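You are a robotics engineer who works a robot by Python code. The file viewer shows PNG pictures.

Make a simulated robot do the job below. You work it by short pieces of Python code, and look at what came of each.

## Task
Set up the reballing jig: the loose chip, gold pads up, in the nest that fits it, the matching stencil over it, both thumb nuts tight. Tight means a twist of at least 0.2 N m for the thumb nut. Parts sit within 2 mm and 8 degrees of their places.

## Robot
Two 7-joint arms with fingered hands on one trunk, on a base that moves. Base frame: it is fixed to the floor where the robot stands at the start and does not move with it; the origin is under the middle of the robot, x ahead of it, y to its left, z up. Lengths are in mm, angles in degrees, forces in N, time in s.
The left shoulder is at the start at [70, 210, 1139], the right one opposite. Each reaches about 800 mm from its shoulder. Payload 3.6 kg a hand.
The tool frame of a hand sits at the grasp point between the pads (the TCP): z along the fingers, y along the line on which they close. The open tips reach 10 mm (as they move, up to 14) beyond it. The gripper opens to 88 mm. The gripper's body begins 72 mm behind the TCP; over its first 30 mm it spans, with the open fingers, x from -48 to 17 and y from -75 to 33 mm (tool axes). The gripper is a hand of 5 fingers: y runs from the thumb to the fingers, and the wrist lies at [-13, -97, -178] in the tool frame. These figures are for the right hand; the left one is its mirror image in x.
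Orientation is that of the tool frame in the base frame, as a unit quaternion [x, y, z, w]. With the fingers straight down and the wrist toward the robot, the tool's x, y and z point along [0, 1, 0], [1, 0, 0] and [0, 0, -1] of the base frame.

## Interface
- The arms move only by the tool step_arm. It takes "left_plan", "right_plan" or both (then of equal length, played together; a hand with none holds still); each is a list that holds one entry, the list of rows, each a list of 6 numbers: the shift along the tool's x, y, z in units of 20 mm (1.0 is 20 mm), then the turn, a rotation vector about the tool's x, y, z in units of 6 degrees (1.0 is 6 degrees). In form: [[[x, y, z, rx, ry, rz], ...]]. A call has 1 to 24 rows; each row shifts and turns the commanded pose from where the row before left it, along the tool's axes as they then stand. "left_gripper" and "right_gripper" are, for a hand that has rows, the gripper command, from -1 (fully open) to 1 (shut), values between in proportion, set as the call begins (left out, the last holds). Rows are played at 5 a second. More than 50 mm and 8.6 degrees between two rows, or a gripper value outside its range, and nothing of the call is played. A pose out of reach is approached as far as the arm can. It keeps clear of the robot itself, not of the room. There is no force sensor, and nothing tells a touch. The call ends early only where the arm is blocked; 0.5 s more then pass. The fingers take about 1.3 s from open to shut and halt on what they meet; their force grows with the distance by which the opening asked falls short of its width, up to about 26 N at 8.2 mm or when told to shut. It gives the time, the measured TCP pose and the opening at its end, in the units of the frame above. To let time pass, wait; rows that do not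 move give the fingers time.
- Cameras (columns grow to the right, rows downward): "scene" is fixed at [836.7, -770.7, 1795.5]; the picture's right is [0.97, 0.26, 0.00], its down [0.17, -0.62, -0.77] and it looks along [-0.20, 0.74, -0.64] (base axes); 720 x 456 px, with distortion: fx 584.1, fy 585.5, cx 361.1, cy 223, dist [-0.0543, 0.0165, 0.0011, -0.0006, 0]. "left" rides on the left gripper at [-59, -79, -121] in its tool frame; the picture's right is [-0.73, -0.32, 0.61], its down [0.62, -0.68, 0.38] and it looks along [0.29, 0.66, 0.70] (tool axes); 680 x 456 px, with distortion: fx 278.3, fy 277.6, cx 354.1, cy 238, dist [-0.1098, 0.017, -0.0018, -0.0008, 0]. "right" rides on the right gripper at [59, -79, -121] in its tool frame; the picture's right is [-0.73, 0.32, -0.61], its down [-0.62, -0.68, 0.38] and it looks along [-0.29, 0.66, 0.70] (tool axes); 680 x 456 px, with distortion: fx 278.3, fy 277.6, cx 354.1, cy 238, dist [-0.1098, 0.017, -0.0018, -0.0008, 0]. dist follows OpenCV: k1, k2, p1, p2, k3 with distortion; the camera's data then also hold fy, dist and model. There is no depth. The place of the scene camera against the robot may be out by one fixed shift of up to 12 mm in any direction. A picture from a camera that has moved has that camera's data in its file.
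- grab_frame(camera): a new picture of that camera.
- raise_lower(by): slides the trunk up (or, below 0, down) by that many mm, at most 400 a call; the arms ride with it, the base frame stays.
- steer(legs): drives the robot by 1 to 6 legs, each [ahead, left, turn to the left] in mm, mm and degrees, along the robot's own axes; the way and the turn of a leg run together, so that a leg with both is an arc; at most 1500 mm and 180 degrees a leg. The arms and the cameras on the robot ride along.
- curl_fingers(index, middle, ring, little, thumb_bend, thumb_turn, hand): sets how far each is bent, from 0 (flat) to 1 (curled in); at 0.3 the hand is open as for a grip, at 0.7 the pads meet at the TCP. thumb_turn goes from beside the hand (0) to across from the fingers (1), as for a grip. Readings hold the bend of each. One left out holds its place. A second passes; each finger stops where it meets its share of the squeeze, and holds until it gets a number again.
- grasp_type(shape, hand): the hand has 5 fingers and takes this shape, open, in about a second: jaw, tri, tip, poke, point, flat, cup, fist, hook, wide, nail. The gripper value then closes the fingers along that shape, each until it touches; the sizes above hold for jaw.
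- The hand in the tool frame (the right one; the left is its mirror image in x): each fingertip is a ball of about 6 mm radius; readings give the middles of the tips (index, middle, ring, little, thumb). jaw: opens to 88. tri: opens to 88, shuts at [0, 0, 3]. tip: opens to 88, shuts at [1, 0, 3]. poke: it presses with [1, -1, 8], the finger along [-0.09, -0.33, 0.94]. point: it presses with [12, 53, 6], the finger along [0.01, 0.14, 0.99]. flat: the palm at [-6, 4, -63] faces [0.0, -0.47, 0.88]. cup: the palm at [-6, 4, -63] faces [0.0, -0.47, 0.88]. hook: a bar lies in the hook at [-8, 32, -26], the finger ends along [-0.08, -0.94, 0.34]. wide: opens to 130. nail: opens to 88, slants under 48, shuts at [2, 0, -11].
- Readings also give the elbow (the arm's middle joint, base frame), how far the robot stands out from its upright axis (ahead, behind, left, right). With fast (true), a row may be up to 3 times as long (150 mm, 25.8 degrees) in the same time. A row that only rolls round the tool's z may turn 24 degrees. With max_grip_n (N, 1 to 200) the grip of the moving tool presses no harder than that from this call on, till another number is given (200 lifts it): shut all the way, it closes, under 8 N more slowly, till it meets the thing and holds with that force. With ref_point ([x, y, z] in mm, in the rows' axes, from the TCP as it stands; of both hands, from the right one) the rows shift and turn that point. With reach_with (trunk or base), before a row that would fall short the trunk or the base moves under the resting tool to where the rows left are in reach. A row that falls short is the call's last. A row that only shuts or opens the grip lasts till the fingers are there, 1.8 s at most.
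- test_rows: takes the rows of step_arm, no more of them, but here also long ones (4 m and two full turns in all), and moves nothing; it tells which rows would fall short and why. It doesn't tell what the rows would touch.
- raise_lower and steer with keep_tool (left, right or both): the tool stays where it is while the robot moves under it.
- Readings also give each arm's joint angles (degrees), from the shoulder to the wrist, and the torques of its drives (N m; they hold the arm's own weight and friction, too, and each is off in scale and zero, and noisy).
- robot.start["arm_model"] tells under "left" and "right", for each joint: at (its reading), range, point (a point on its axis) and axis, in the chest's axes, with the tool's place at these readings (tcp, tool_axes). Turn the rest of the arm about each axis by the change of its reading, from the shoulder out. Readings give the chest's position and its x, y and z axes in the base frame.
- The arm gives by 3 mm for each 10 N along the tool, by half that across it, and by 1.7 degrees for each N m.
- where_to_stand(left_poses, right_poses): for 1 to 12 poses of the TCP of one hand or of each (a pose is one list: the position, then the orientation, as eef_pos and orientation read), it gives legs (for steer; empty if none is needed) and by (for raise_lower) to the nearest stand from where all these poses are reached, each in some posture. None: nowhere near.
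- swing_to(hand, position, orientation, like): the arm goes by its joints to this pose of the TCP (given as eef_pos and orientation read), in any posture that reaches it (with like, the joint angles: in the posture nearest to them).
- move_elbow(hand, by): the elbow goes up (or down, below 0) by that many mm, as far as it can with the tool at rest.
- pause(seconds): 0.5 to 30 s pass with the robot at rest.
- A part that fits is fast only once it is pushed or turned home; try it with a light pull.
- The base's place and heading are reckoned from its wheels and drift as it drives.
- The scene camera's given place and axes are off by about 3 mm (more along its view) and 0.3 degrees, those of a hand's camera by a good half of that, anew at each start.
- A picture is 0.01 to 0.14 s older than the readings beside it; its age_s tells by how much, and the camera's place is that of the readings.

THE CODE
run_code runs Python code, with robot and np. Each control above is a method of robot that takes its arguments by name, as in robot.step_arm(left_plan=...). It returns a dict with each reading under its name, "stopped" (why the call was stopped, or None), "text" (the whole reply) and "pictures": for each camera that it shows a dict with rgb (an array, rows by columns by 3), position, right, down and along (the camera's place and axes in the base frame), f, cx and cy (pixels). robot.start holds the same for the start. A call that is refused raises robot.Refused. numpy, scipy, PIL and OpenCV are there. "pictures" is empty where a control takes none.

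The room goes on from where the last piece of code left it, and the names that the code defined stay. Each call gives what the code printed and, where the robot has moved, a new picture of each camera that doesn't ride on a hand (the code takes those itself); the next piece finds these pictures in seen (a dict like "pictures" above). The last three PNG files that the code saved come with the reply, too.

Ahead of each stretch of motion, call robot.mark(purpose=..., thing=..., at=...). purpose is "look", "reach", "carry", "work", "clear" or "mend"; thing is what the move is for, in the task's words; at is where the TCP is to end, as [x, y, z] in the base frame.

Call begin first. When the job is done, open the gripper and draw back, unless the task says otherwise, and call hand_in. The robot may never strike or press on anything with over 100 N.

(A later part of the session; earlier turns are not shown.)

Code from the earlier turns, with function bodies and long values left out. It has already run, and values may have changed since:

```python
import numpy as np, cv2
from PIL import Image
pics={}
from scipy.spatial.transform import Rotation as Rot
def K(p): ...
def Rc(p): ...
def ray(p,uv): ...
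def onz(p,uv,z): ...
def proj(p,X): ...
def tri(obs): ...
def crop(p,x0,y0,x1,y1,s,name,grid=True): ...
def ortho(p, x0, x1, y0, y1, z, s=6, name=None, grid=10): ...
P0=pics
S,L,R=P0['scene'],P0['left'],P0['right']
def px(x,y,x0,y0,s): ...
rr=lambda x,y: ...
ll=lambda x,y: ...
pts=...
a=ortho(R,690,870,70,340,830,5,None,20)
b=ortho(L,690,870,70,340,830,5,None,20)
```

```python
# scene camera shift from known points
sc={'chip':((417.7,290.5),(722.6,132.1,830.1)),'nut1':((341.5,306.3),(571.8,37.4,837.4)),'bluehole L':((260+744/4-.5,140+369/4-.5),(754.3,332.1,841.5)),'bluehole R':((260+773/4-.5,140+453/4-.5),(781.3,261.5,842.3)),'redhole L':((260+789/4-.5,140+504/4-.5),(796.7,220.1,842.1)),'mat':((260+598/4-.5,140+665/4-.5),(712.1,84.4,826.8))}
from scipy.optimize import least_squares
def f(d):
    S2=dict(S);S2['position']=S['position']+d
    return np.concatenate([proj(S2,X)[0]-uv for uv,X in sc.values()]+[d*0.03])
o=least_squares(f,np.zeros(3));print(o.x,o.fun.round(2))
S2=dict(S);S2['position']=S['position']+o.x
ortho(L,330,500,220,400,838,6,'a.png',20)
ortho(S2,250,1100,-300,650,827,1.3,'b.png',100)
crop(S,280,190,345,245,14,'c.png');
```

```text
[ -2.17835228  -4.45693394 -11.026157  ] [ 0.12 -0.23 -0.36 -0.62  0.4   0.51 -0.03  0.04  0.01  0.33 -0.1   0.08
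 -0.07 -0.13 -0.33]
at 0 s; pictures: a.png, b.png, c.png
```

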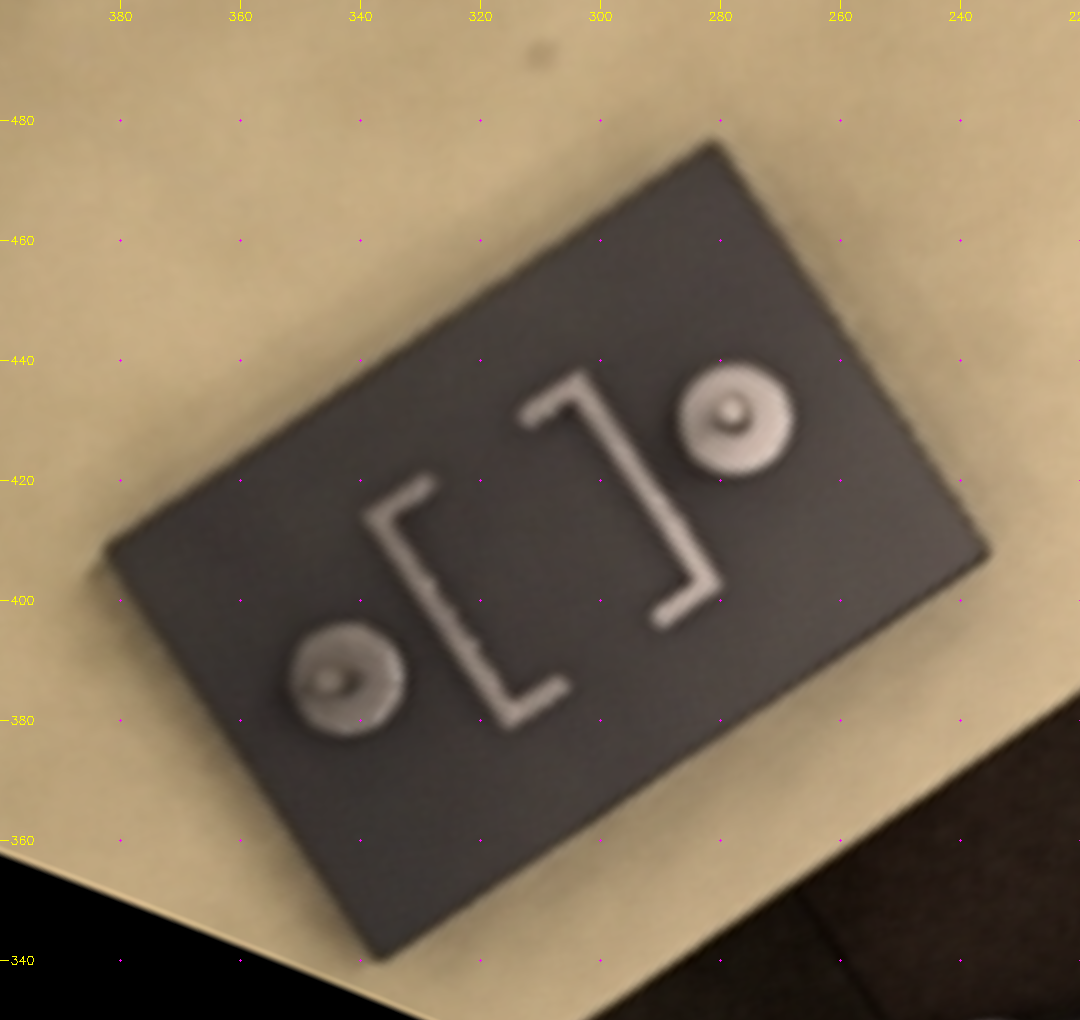

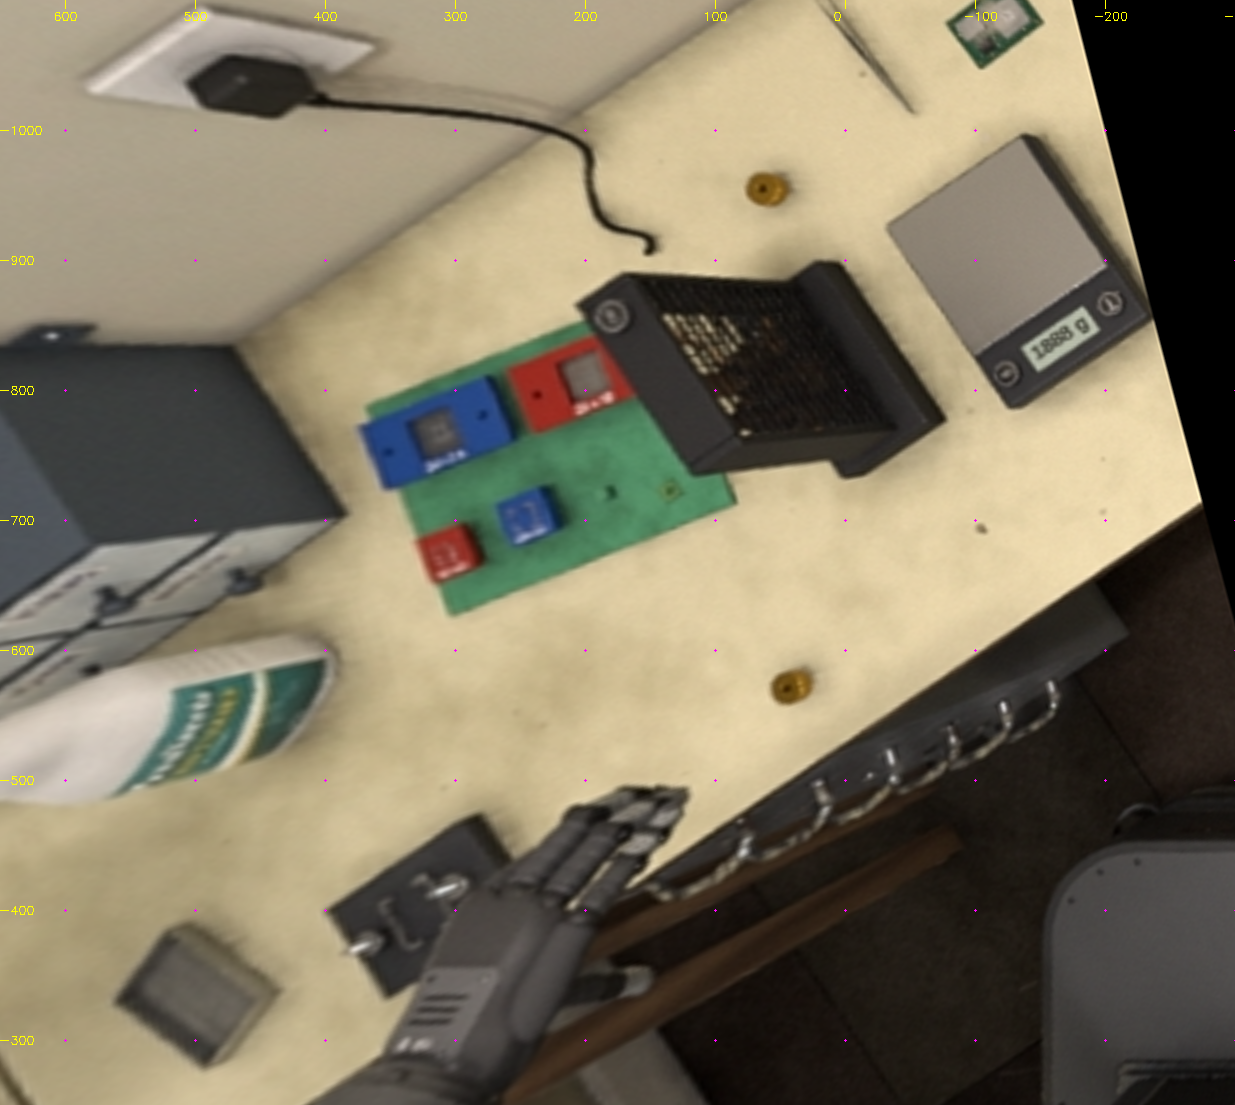

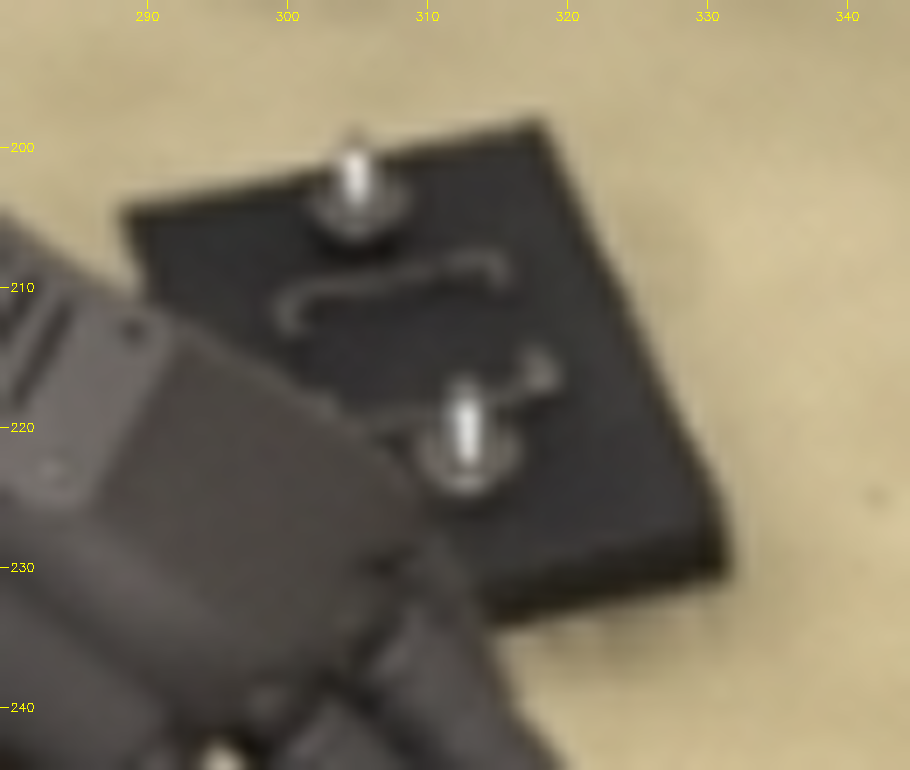

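```python
ss=lambda x,y:px(x,y,280,190,14); lc=lambda x,y:px(x,y,460,305,7)
J={'corner farR':(lc(361,71),ss(718,500)),'corner farL':(lc(92,712),ss(541,118)),'corner nearL':(lc(585,1013),ss(120,210)),
'studR top':(lc(542,287),ss(466,385)),'studL top':(lc(356,740),ss(355,140)),'collarR':(lc(552,292),ss(468,447)),'collarL':(lc(372,730),ss(358,200)),'wall farR':(lc(394,345),ss(541,378)),'wall farL':(lc(304,558),ss(493,258)),'wall nearL':(lc(543,688),ss(287,300))}
for k,(a,b) in J.items():
    X,e=tri([(L,a),(S2,b)]);print(k,X.round(1),e)
s4=lambda x,y:px(x,y,260,140,4); h2=lambda x,y:px(x,y,0,0,2)
E={'top nearL':[(S2,s4(648,632)),(R,h2(598,287))],'top nearR':[(S2,s4(688,682)),(R,h2(648,305))],'top farR':[(S2,s4(938,612)),(R,h2(636,172))],'top farL':[(S2,s4(903,563)),(R,h2(591,157))],'button':[(S2,s4(880,592)),(R,h2(617,181))],'nut2':[(S2,s4(1044,783)),(L,h2(899,141))]}
for k,o in E.items():
    X,e=tri(o);print(k,X.round(1),e)
for k,uv in {'ext base nearR':s4(662,928),'ext base farR':s4(928,850),'ext base nearL':s4(603,812),'bottle front':s4(515,290),'bottle left':s4(425,235),'cab corner':s4(680,322),'cab back':s4(895,273),'wall1':s4(1440,975)}.items(): print(k,onz(S2,uv,826).round(0))
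for z in (0,100,150,200,250,300): print(z,onz(S2,(243,385),z).round(0),onz(S2,(215,353),z).round(0), onz(S2,(322,413),z).round(0))
for z in (1050,1075,1100): print('bottle top',onz(S2,(381,112),z).round(0))
AM=robot.start['arm_model']
def fk(h,q):
    m=AM[h];Rm=np.eye(3);t=np.zeros(3);ax=[];pt=[]
    for i in range(7):
        a=np.array(m['axis'][i]);a=a/np.linalg.norm(a);p=np.array(m['point'][i])
        ax.append(Rm@a);pt.append(Rm@p+t)
        Ri=Rot.from_rotvec(a*np.radians(q[i]-m['at'][i])).as_matrix()
        t=Rm@(p-Ri@p)+t;Rm=Rm@Ri
    return Rm@np.array(m['tcp'])+t,Rm@np.array(m['tool_axes']).T,np.array(ax),np.array(pt)
def Rdown(yaw,pitch=0,roll=0):
    # yaw: heading of tool y (thumb->fingers) in the base frame
    return Rot.from_euler('z',yaw,degrees=True).as_matrix()@np.array([[0,1,0],[1,0,0],[0,0,-1.]])@Rot.from_euler('xy',[pitch,roll],degrees=True).as_matrix()
def ik(h,p,Rt,q0,n=60):
    lo,hi=np.array(AM[h]['range']).T;q=np.array(q0,float)
    for it in range(n):
        pp,RR,ax,pt=fk(h,q)
        e=np.r_[(p-pp)/200,Rot.from_matrix(Rt@RR.T).as_rotvec()]
        Jm=np.r_[np.cross(ax,pp-pt).T/200,ax.T]
        mid=(lo+hi)/2;u=(q-mid)/((hi-lo)/2)
        W=np.diag(1/(1+20*u**8))
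        Jp=W@Jm.T@np.linalg.inv(Jm@W@Jm.T+1e-4*np.eye(6))
        dq=Jp@e+(np.eye(7)-Jp@Jm)@(-0.15*u**5)*(it<n-12)
        dq*=min(1,0.3/np.abs(dq).max()) if np.abs(dq).max()>0 else 1
        q=np.clip(q+np.degrees(dq),lo+1,hi-1)
    pp,RR,ax,pt=fk(h,q)
    return q,np.linalg.norm(p-pp)+200*np.linalg.norm(Rot.from_matrix(Rt@RR.T).as_rotvec()),pt
```

```text
corner farR [474.2 279.9 845.9] [1.03, 1.03]
corner farL [407.7 380.5 843.5] [0.95, 0.95]
corner nearL [339.1 336.  840.9] [0.63, 0.63]
studR top [428.1 277.3 864.2] [0.35, 0.35]
studL top [385.9 339.7 864.1] [0.76, 0.76]
collarR [428.1 276.8 850.4] [0.54, 0.54]
collarL [385.9 339.3 850.5] [0.92, 0.92]
wall farR [433.6 302.5 847.3] [1.0, 1.0]
wall farL [413.1 335.  845.6] [0.55, 0.55]
wall nearL [380.2 314.  845.1] [0.54, 0.54]
top nearL [750.9 -23.7 979.2] [1.89, 1.89]
top nearR [773.4 -53.7 980.8] [0.49, 0.49]
top farR [880.6  18.7 984.8] [1.88, 1.88]
top farL [861.1  49.9 979.7] [0.4, 0.4]
button [852.4  22.4 985.3] [0.59, 0.59]
nut2 [952.5  53.3 838.9] [0.03, 0.03]
ext base nearR [777. -76. 826.]
ext base farR [899.   6. 826.]
ext base nearL [735. -13. 826.]
bottle front [595. 391. 826.]
bottle left [523. 433. 826.]
cab corner [705. 387. 826.]
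cab back [834. 474. 826.]
wall1 [1149.   -7.  826.]
0 [107. 300.   0.] [-53. 403.   0.] [416. 267.   0.]
100 [148. 240. 100.] [ -3. 337. 100.] [439. 208. 100.]
150 [168. 209. 150.] [ 22. 304. 150.] [451. 179. 150.]
200 [189. 179. 200.] [ 47. 271. 200.] [463. 150. 200.]
250 [209. 149. 250.] [ 72. 238. 250.] [474. 121. 250.]
300 [229. 119. 300.] [ 96. 205. 300.] [486.  91. 300.]
bottle top [ 543.  508. 1050.]
bottle top [ 553.  464. 1075.]
bottle top [ 562.  420. 1100.]
at 0 s; pictures: none, as the robot has not moved
```

```python
th=np.radians(33.5);nv=np.array([np.cos(th),np.sin(th),0]);tv=np.array([-np.sin(th),np.cos(th),0])
def tochest(p,yaw,st):
    n,t,hd,dz=st;c=n*nv+t*tv+np.array([0,0,1139.8+dz]);Rb=Rot.from_euler('z',hd,degrees=True).as_matrix()
    return Rb.T@(np.array(p)-c),Rdown(yaw-hd)
def reach(h,p,yaw,st,q0=None):
    pc,Rt=tochest(p,yaw,st);return ik(h,pc,Rt,AM[h]['at'] if q0 is None else q0,40)
def yawrange(h,p,st):
    q0,e,_=reach(h,p,st[2]+(20 if h=='right' else -20),st)
    if e>2: return None
    out=[]
    for sg in (-1,1):
        q=q0;y=st[2]+(20 if h=='right' else -20)
        while abs(y-st[2])<200:
            q2,e,_=reach(h,p,y+sg*15,st,q)
            if e>2: break
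            q=q2;y+=sg*15
        out.append(y)
    return out
import time
t0=time.time()
T={'nest':((704,227,843),21),'chip':((722,132,838),33),'sten':((768,297,843),21),'nut1':((572,37,840),90),'nut2':((952,53,840),100),'jig':((407,308,850),33.5)}
for st in [(110,-220,33.5,0),(110,-220,33.5,100),(110,-120,33.5,100),(110,-280,33.5,100),(140,-220,33.5,50),(110,-220,20,50)]:
    print(st)
    for h in ('left','right'):
        print('  ',h,{k:round(reach(h,p,y,st)[1]) for k,(p,y) in T.items()},yawrange(h,(428,277,865),st),yawrange(h,(386,340,865),st))
    print(time.time()-t0)
```

```text
(110, -220, 33.5, 0)
   left {'nest': 0, 'chip': 0, 'sten': 0, 'nut1': 0, 'nut2': 331, 'jig': 0} [-166.5, 103.5] [-121.5, 58.5]
   right {'nest': 0, 'chip': 0, 'sten': 3, 'nut1': 0, 'nut2': 51, 'jig': 74} [38.5, 173.5] None
1.378328800201416
(110, -220, 33.5, 100)
   left {'nest': 0, 'chip': 0, 'sten': 0, 'nut1': 8, 'nut2': 310, 'jig': 0} [-166.5, 103.5] [-166.5, 118.5]
   right {'nest': 0, 'chip': 0, 'sten': 43, 'nut1': 0, 'nut2': 86, 'jig': 64} [38.5, 158.5] None
3.2475342750549316
(110, -120, 33.5, 100)
   left {'nest': 0, 'chip': 0, 'sten': 36, 'nut1': 149, 'nut2': 442, 'jig': 0} [-166.5, 88.5] [-166.5, 88.5]
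   right {'nest': 0, 'chip': 0, 'sten': 0, 'nut1': 0, 'nut2': 105, 'jig': 0} [8.5, 203.5] [38.5, 173.5]
5.417489528656006
(110, -280, 33.5, 100)
   left {'nest': 0, 'chip': 0, 'sten': 0, 'nut1': 0, 'nut2': 264, 'jig': 0} [-166.5, 103.5] [-166.5, 133.5]
   right {'nest': 0, 'chip': 0, 'sten': 119, 'nut1': 0, 'nut2': 81, 'jig': 164} None None
6.855637073516846
(140, -220, 33.5, 50)
   left {'nest': 0, 'chip': 0, 'sten': 0, 'nut1': 14, 'nut2': 328, 'jig': 0} [-166.5, 43.5] [-166.5, 58.5]
   right {'nest': 0, 'chip': 0, 'sten': 0, 'nut1': 0, 'nut2': 34, 'jig': 86} [53.5, 173.5] None
8.098471641540527
(110, -220, 20, 50)
   left {'nest': 0, 'chip': 0, 'sten': 0, 'nut1': 14, 'nut2': 208, 'jig': 0} [-180, 15] [-120, 60]
   right {'nest': 0, 'chip': 0, 'sten': 212, 'nut1': 0, 'nut2': 114, 'jig': 199} None None
9.38418984413147
at 0 s; pictures: none, as the robot has not moved
```

```python
t0=time.time()
for n,t,hd in [(140,-180,33.5),(150,-150,33.5),(120,-200,45),(120,-160,45),(110,-220,55),(130,-250,50),(150,-300,55),(200,-340,55)]:
    print((n,t,hd),'nut2',[[round(reach('right',(952,53,840),y,(n,t,hd,dz))[1]) for y in (70,90,110)] for dz in (-100,-50,0)])
    for dz in (0,100):
        st=(n,t,hd,dz)
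        print('    ',dz,'R',{k:round(reach('right',p,y,st)[1]) for k,(p,y) in T.items() if k!='nut2'},yawrange('right',(428,277,865),st),'L',{k:round(reach('left',p,y if k!='nut1' else 30,st)[1]) for k,(p,y) in T.items() if k!='nut2'},yawrange('left',(428,277,865),st),yawrange('left',(386,340,865),st))
print(time.time()-t0)
crop(S,40,230,380,456,4,'a.png')
```

```text
(140, -180, 33.5) nut2 [[0, 0, 38], [0, 16, 41], [0, 15, 49]]
     0 R {'nest': 0, 'chip': 0, 'sten': 0, 'nut1': 0, 'jig': 27} [38.5, 203.5] L {'nest': 0, 'chip': 0, 'sten': 0, 'nut1': 0, 'jig': 25} None [-166.5, 13.5]
     100 R {'nest': 0, 'chip': 0, 'sten': 0, 'nut1': 0, 'jig': 20} [38.5, 188.5] L {'nest': 0, 'chip': 0, 'sten': 0, 'nut1': 0, 'jig': 0} [-166.5, 43.5] [-166.5, 58.5]
(150, -150, 33.5) nut2 [[0, 0, 40], [0, 19, 39], [0, 15, 49]]
     0 R {'nest': 0, 'chip': 0, 'sten': 0, 'nut1': 0, 'jig': 1} [23.5, 203.5] L {'nest': 0, 'chip': 0, 'sten': 0, 'nut1': 0, 'jig': 45} None None
     100 R {'nest': 0, 'chip': 0, 'sten': 0, 'nut1': 0, 'jig': 0} [23.5, 203.5] L {'nest': 0, 'chip': 0, 'sten': 0, 'nut1': 0, 'jig': 0} [-166.5, 28.5] [-166.5, 43.5]
(120, -200, 45) nut2 [[0, 0, 17], [0, 0, 19], [0, 0, 28]]
     0 R {'nest': 0, 'chip': 0, 'sten': 0, 'nut1': 0, 'jig': 0} [20, 200] L {'nest': 0, 'chip': 0, 'sten': 32, 'nut1': 0, 'jig': 0} [-155, 130] [-125, 130]
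     100 R {'nest': 0, 'chip': 0, 'sten': 0, 'nut1': 0, 'jig': 0} [20, 200] L {'nest': 0, 'chip': 0, 'sten': 59, 'nut1': 0, 'jig': 0} [-155, 100] [-155, 115]
(120, -160, 45) nut2 [[0, 0, 33], [0, 0, 33], [0, 5, 41]]
     0 R {'nest': 0, 'chip': 0, 'sten': 0, 'nut1': 0, 'jig': 0} [-10, 215] L {'nest': 0, 'chip': 0, 'sten': 29, 'nut1': 0, 'jig': 0} [-155, 130] [-155, 130]
     100 R {'nest': 0, 'chip': 0, 'sten': 0, 'nut1': 0, 'jig': 0} [5, 215] L {'nest': 0, 'chip': 91, 'sten': 97, 'nut1': 0, 'jig': 0} [-155, 100] [-155, 115]
(110, -220, 55) nut2 [[0, 0, 0], [0, 0, 0], [0, 0, 5]]
     0 R {'nest': 0, 'chip': 0, 'sten': 0, 'nut1': 15, 'jig': 0} [0, 210] L {'nest': 0, 'chip': 53, 'sten': 145, 'nut1': 0, 'jig': 0} [-115, 155] [-100, 155]
     100 R {'nest': 0, 'chip': 0, 'sten': 0, 'nut1': 0, 'jig': 0} [0, 210] L {'nest': 0, 'chip': 143, 'sten': 161, 'nut1': 0, 'jig': 0} [-115, 140] [-100, 155]
(130, -250, 50) nut2 [[0, 0, 0], [0, 0, 0], [0, 0, 0]]
     0 R {'nest': 0, 'chip': 0, 'sten': 0, 'nut1': 7, 'jig': 0} [25, 205] L {'nest': 0, 'chip': 0, 'sten': 0, 'nut1': 0, 'jig': 0} [-135, 135] [-105, 150]
     100 R {'nest': 0, 'chip': 0, 'sten': 0, 'nut1': 0, 'jig': 0} [25, 205] L {'nest': 0, 'chip': 0, 'sten': 58, 'nut1': 0, 'jig': 0} [-150, 120] [-150, 135]
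(150, -300, 55) nut2 [[0, 0, 0], [0, 0, 0], [0, 0, 0]]
     0 R {'nest': 0, 'chip': 0, 'sten': 0, 'nut1': 41, 'jig': 23} [30, 195] L {'nest': 0, 'chip': 0, 'sten': 0, 'nut1': 0, 'jig': 0} [-115, 140] [-85, 155]
     100 R {'nest': 0, 'chip': 0, 'sten': 0, 'nut1': 0, 'jig': 26} [30, 195] L {'nest': 0, 'chip': 0, 'sten': 44, 'nut1': 0, 'jig': 0} [-145, 125] [-100, 155]
(200, -340, 55) nut2 [[0, 0, 0], [0, 0, 0], [0, 0, 0]]
     0 R {'nest': 0, 'chip': 0, 'sten': 0, 'nut1': 64, 'jig': 130} [60, 195] L {'nest': 0, 'chip': 0, 'sten': 0, 'nut1': 0, 'jig': 0} [-145, 125] [-85, 140]
     100 R {'nest': 0, 'chip': 0, 'sten': 0, 'nut1': 0, 'jig': 134} [60, 195] L {'nest': 0, 'chip': 0, 'sten': 0, 'nut1': 0, 'jig': 0} [-145, 125] [-145, 140]
35.99498128890991
at 0 s; pictures: a.png
```

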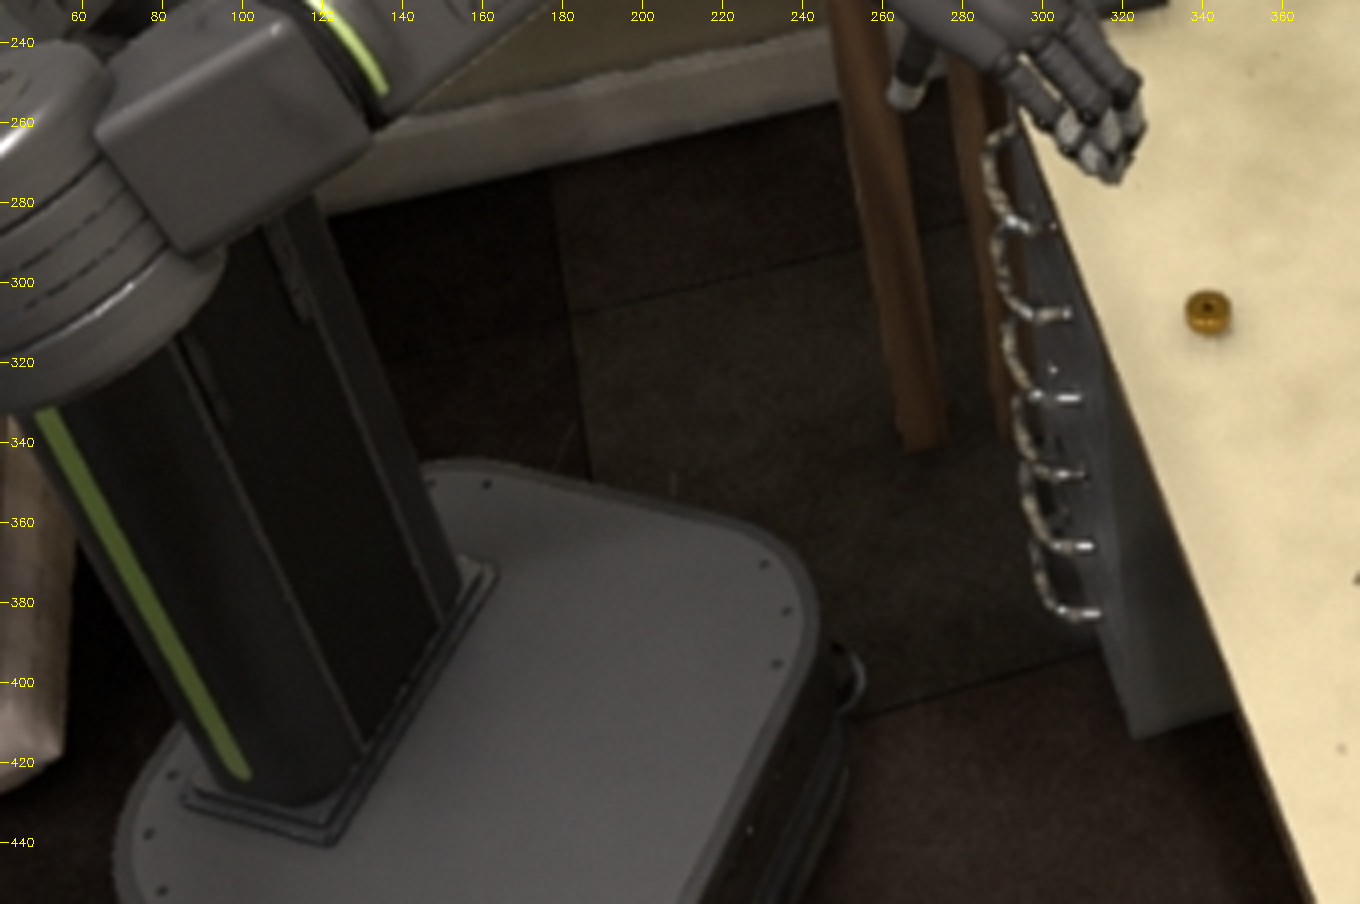

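```python
st=(115,-205,53,60)
print({k:round(reach('right',p,y,st)[1]) for k,(p,y) in T.items()},yawrange('right',(428,277,865),st),yawrange('right',(386,340,865),st))
goal=(st[0]*nv+st[1]*tv)[:2]-np.array([-2.3,-0.1]);a=np.radians(53.2)
V=np.array([[np.sin(a),-(1-np.cos(a))],[1-np.cos(a),np.sin(a)]])/a
leg=np.linalg.solve(V,goal);print(goal,leg)
robot.mark(purpose='reach',thing='nest',at=[704,227,845])
r=robot.raise_lower(by=60);print(r['stopped'],r['left_eef_pos'])
r=robot.steer(legs=[[float(leg[0]),float(leg[1]),53.2]]);print(r['text'])
def shot(c='right'):
    return robot.grab_frame(camera=c)['pictures'][c]
R1=shot('right');L1=shot('left');S1=shot('scene')
Image.fromarray(R1['rgb']).resize((1360,912),Image.LANCZOS).save('r.png')
Image.fromarray(L1['rgb']).resize((1360,912),Image.LANCZOS).save('l.png')
```

```text
{'nest': 0, 'chip': 0, 'sten': 0, 'nut1': 0, 'nut2': 10, 'jig': 0} [-2, 208] [28, 193]
[ 211.34395153 -107.37384021] [ 146.08806239 -197.66442273]
None [468.7, 325.0, 1165.6]
time: 4.2
left_eef_pos: [238.2, 463.6, 1167.4]
left_orientation: [0.319, 0.948, -0.002, 0.001]
left_gripper_width: 87.8
left_shape: jaw
left_bend: [0.3, 0.3, 0.3, 0.3, 0.3, 0.97]
left_fingertips: [[-4.5, 49.3, 1.4], [9.8, 50.1, 2.1], [22.6, 50.4, 0.0], [35.2, 47.9, -16.1], [-0.1, -50.2, 1.0]]
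left_joint angles: [120.8, 78.0, -95.1, 118.9, 83.4, -80.8, 41.6]
left_joint torques: [6.48, -4.69, 5.35, -1.43, -0.5, 0.48, 0.14]
left_elbow: [-100.6, 320.0, 1243.9]
right_eef_pos: [621.9, 257.7, 1161.9]
right_orientation: [0.319, 0.948, -0.001, 0.0]
right_gripper_width: 87.5
right_shape: jaw
right_bend: [0.3, 0.3, 0.3, 0.3, 0.3, 0.97]
right_fingertips: [[4.9, 49.1, 2.3], [-8.8, 49.1, 2.5], [-23.6, 49.7, 0.1], [-36.4, 47.8, -16.6], [-0.4, -49.4, 1.5]]
right_joint angles: [115.4, 38.6, -95.1, 106.8, 77.6, -80.9, 69.6]
right_joint torques: [11.84, -1.73, 6.01, -1.78, -0.54, 0.33, -0.01]
right_elbow: [698.3, -91.4, 1310.0]
trunk travel left (down, up): [-735.0, 205.0]
robot x, y, heading: [210.8, -105.8, 52.8]
stands out: [600.0, 267.0, 572.0, 441.0]
chest position: [214.2, -102.6, 1198.9]
chest axes: [[0.605, 0.7962, -0.0019], [-0.7962, 0.605, -0.0012], [0.0002, 0.0022, 1.0]]
at 4 s; pictures: scene, r.png, l.png
```

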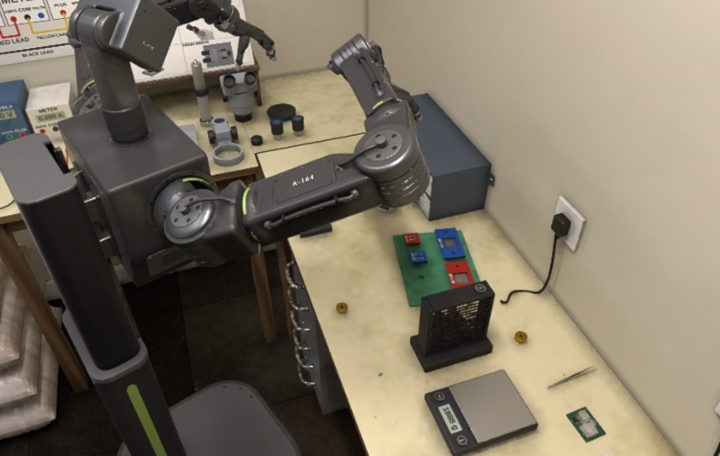

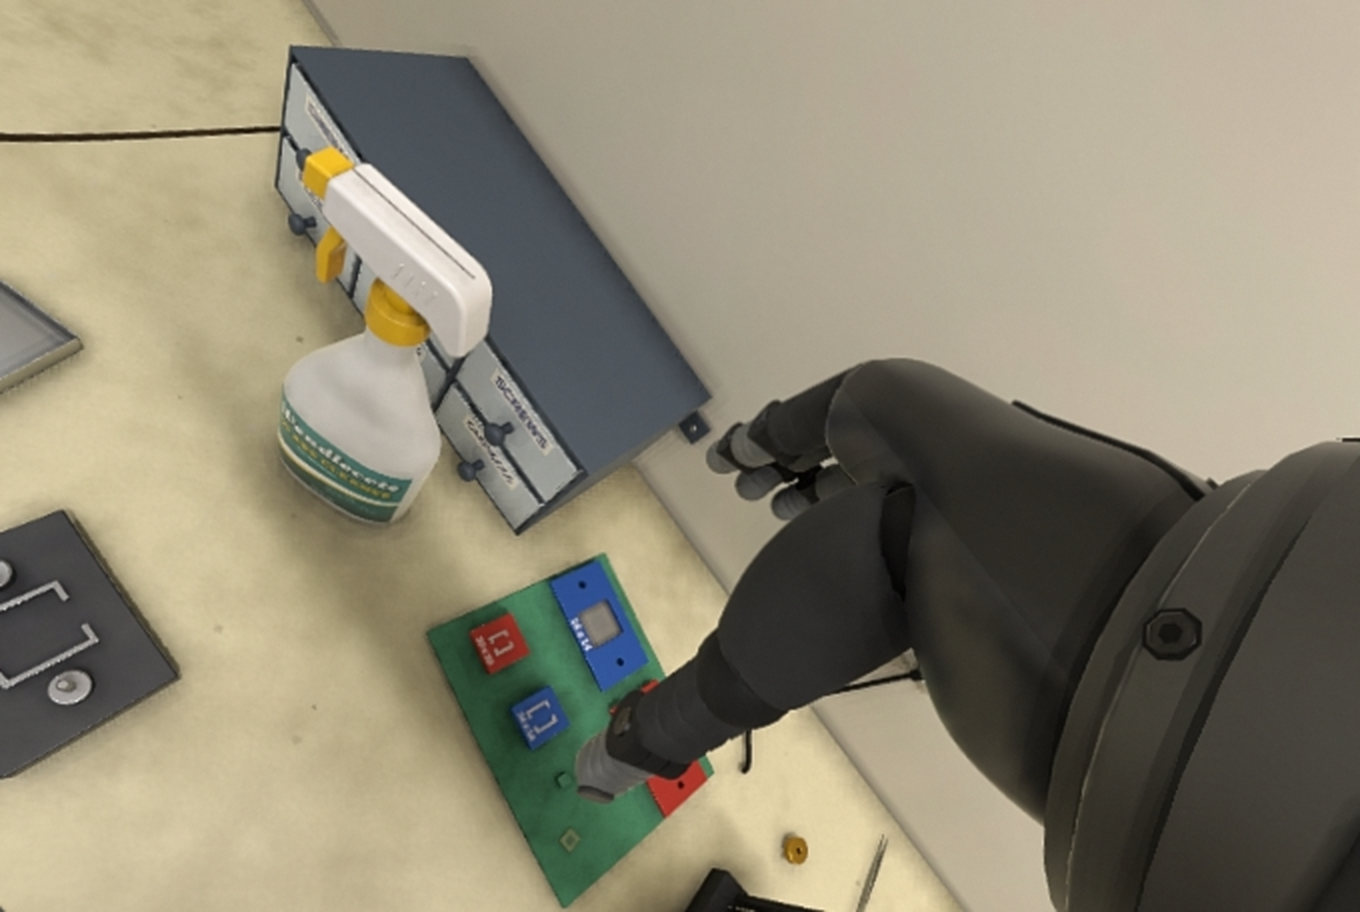

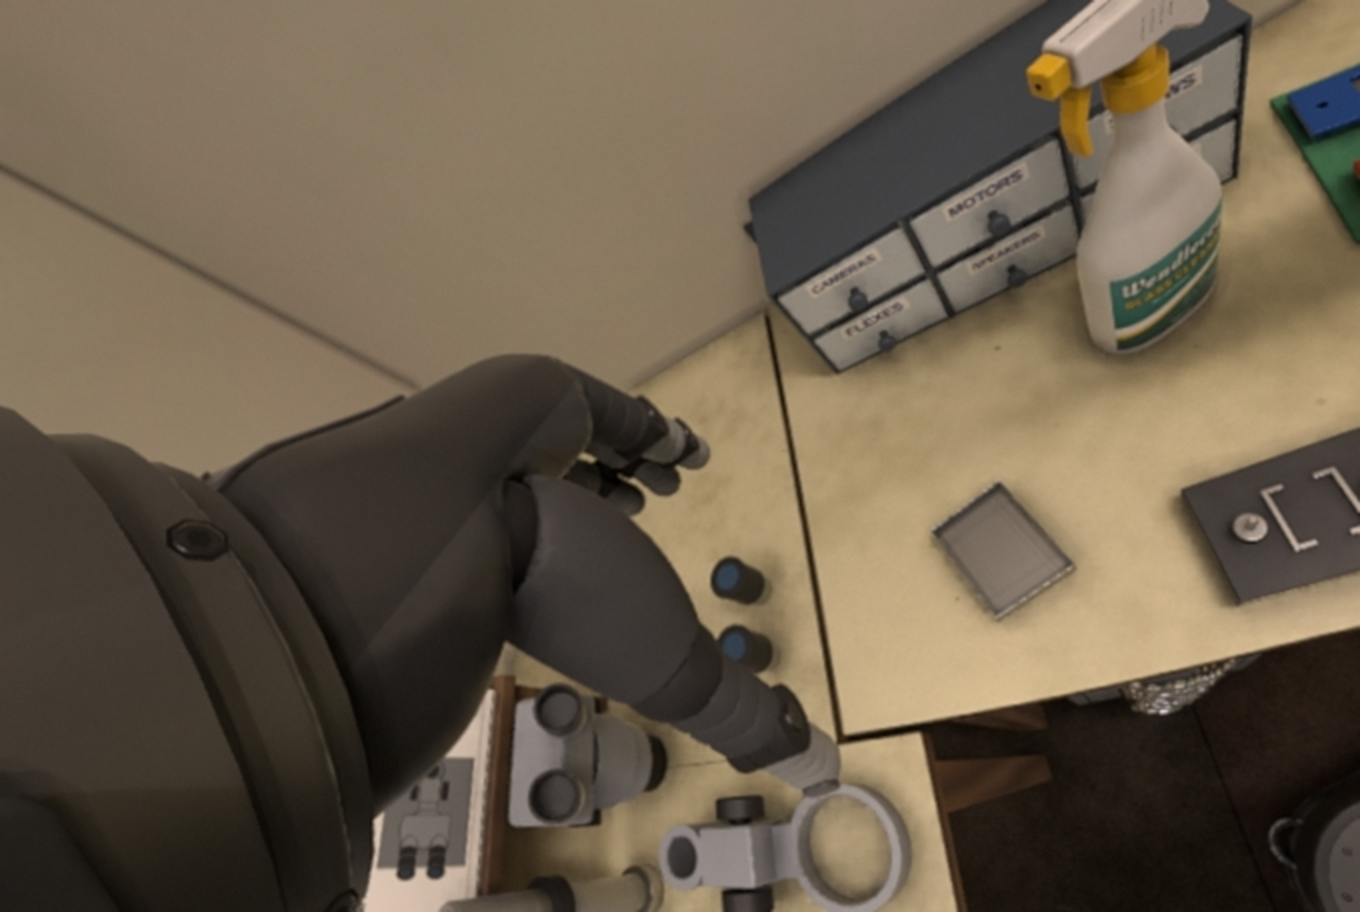

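```python
ortho(R1,640,760,100,330,843,6,'a.png',20)
ortho(R1,700,745,110,155,830,18,'b.png',10)
a=ortho(R1,350,480,240,380,847,5,None,20);b=ortho(L1,350,480,240,380,847,5,None,20)
Image.fromarray(np.hstack([a,b])).save('c.png')
print('nozzle',tri([(R1,h2(325,165)),(L1,h2(1047,72))]),'tail',tri([(R1,h2(470,330)),(L1,h2(1195,18))]))
```

```text
nozzle (array([ 526.08899033,  456.32093526, 1086.93163938]), [0.78, 0.78]) tail (array([ 594.51297575,  404.51045993, 1055.30512072]), [5.07, 5.07])
at 4 s; pictures: a.png, b.png, c.png
```

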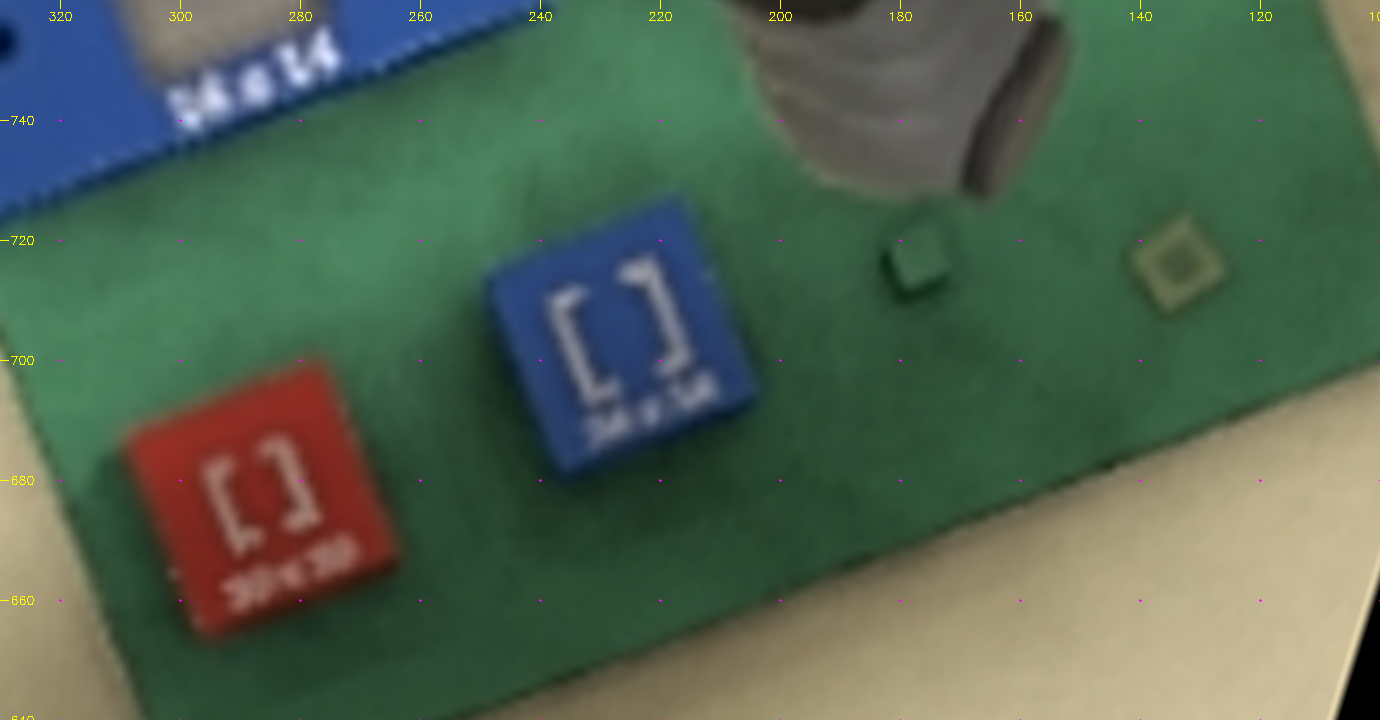

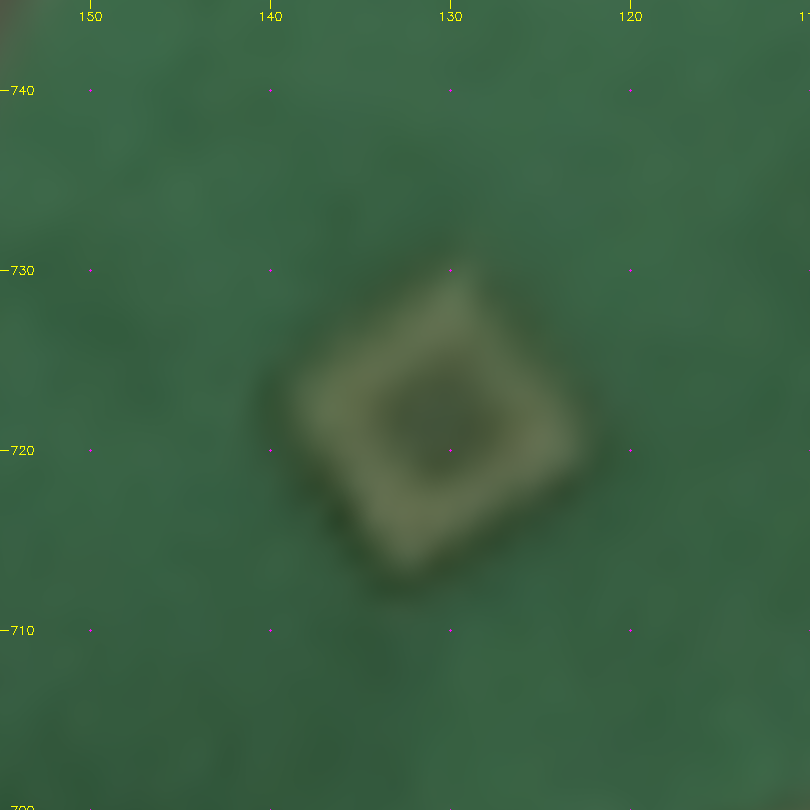

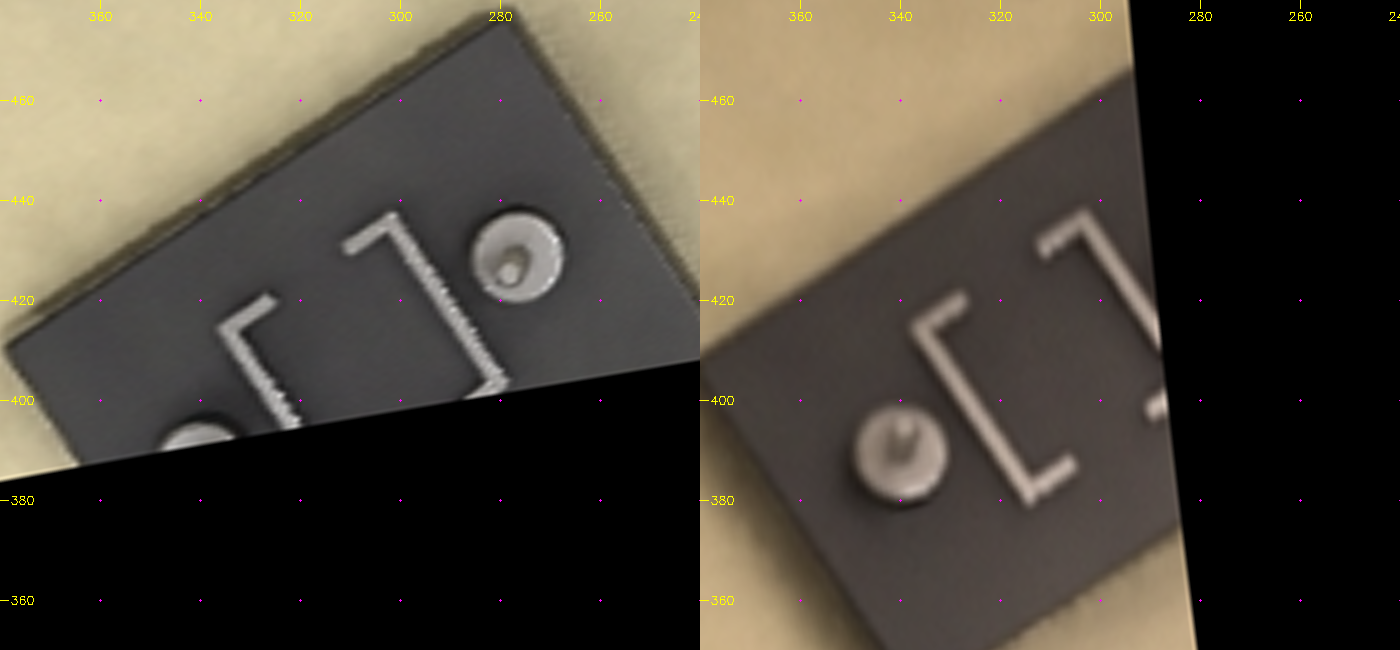

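```python
last={}
def upd(r):
    global last
    last=r; return r
def meas(h='right'):
    return np.array(last[h+'_eef_pos'],float),Rot.from_quat(last[h+'_orientation']).as_matrix()
upd(r)
cmd={h:list(meas(h)) for h in ('left','right')}
def yawof(Rm): return np.degrees(np.arctan2(Rm[1,1],Rm[0,1]))
def mkrows(poses,h='right'):
    p,Rm=cmd[h];rows=[]
    for p2,R2 in poses:
        rows.append([float(v) for v in np.r_[Rm.T@(p2-p)/20,np.degrees(Rot.from_matrix(Rm.T@R2).as_rotvec())/6]]);p,Rm=p2,R2
    return rows
def path(wps,h='right',v=35,w=7.5,ease=True,n=None):
    # smooth path through way points [(pos,R)], rows of at most v mm and w deg
    P=[cmd[h][0]]+[np.array(p,float) for p,_ in wps];Rs=[cmd[h][1]]+[R_ for _,R_ in wps]
    c=[max(np.linalg.norm(P[i+1]-P[i])/v,np.degrees(Rot.from_matrix(Rs[i].T@Rs[i+1]).magnitude())/w,1e-6) for i in range(len(wps))]
    C=np.r_[0,np.cumsum(c)]
    if n is None: n=max(1,int(np.ceil(C[-1]+(1.5 if ease and C[-1]>1 else 0))))
    wt=np.ones(n)
    if ease and n>=4: wt[0]=.55;wt[-1]=.3;wt[-2]=.7
    s=np.cumsum(wt)/wt.sum()*C[-1];out=[]
    for x in s:
        i=min(np.searchsorted(C,x-1e-9)-1,len(c)-1);i=max(i,0);u=min(1,(x-C[i])/c[i])
        out.append((P[i]+u*(P[i+1]-P[i]),Rs[i]@Rot.from_rotvec(u*Rot.from_matrix(Rs[i].T@Rs[i+1]).as_rotvec()).as_matrix()))
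    return out
def status(h='right'):
    p,Rm=meas(h);e=np.degrees(Rot.from_matrix(Rm@cmd[h][1].T).as_rotvec())
    print('t',last['time'],'stop',last['stopped'],'pos',p,'cmd',cmd[h][0].round(1),'yaw %.1f'%yawof(Rm),'roterr',e.round(2),'w',last[h+'_gripper_width'],'tips',last[h+'_fingertips'][0],last[h+'_fingertips'][4])
def play(poses,h='right',g=None,quiet=False,**kw):
    rows=mkrows(poses,h)
    for i in range(0,len(rows),24):
        a={h+'_plan':[rows[i:i+24]]}
        if g is not None: a[h+'_gripper']=float(g)
        r=upd(robot.step_arm(**a,**kw))
        if r['stopped']:
            print('STOPPED',r['stopped']);print(r['text']);cmd[h]=list(meas(h));return r
        cmd[h]=list(poses[min(i+23,len(poses)-1)])
    if not quiet: status(h)
    return r
def test(poses,h='right'):
    print(robot.test_rows(**{h+'_plan':[mkrows(poses,h)]})['text'])
def gv(w): return float(np.clip(1-2*w/88,-1,1))
def big(p,name): Image.fromarray(p['rgb']).resize((1360,912),Image.LANCZOS).save(name)
pp=path([((700,226,925),Rdown(21.5))])
test(pp)
r=upd(robot.grasp_type(shape='tip',hand='right'));print(r['right_fingertips'],r['right_bend'],r['right_gripper_width'])
r=play(pp,g=gv(56));print(r['right_fingertips'],r['right_joint angles'],r['pictures'].keys())
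R2=shot();big(R2,'r.png')
ortho(R2,650,760,110,310,843.5,7,'a.png',10);
```

```text
every row is in reach
right fingertips at the last pose, as now bent (base frame): [[745.0, 247.0, 924.0], [751.0, 235.0, 923.0], [756.0, 222.0, 926.0], [759.0, 209.0, 942.0], [655.0, 207.0, 925.0]]
[[0.2, 47.7, 1.5], [-7.3, -2.1, -35.2], [-21.2, -6.0, -41.5], [-31.7, -7.3, -45.8], [-0.4, -49.4, 1.5]] [0.31, 0.9, 0.92, 0.92, 0.33, 0.97] 85.9
t 8.2 stop None pos [700.1 223.2 925.3] cmd [700. 226. 925.] yaw 21.8 roterr [-0.03 -0.25  0.26] w 56.7 tips [0.2, 33.4, 4.3] [-0.1, -34.8, 2.4]
[[0.2, 33.4, 4.3], [-6.9, -3.5, -39.2], [-21.5, -5.8, -46.5], [-30.9, -7.6, -52.2], [-0.1, -34.8, 2.4]] [103.2, 35.6, -125.4, 105.1, 54.4, -70.6, 113.1] dict_keys([])
at 8 s; pictures: scene, r.png, a.png
```

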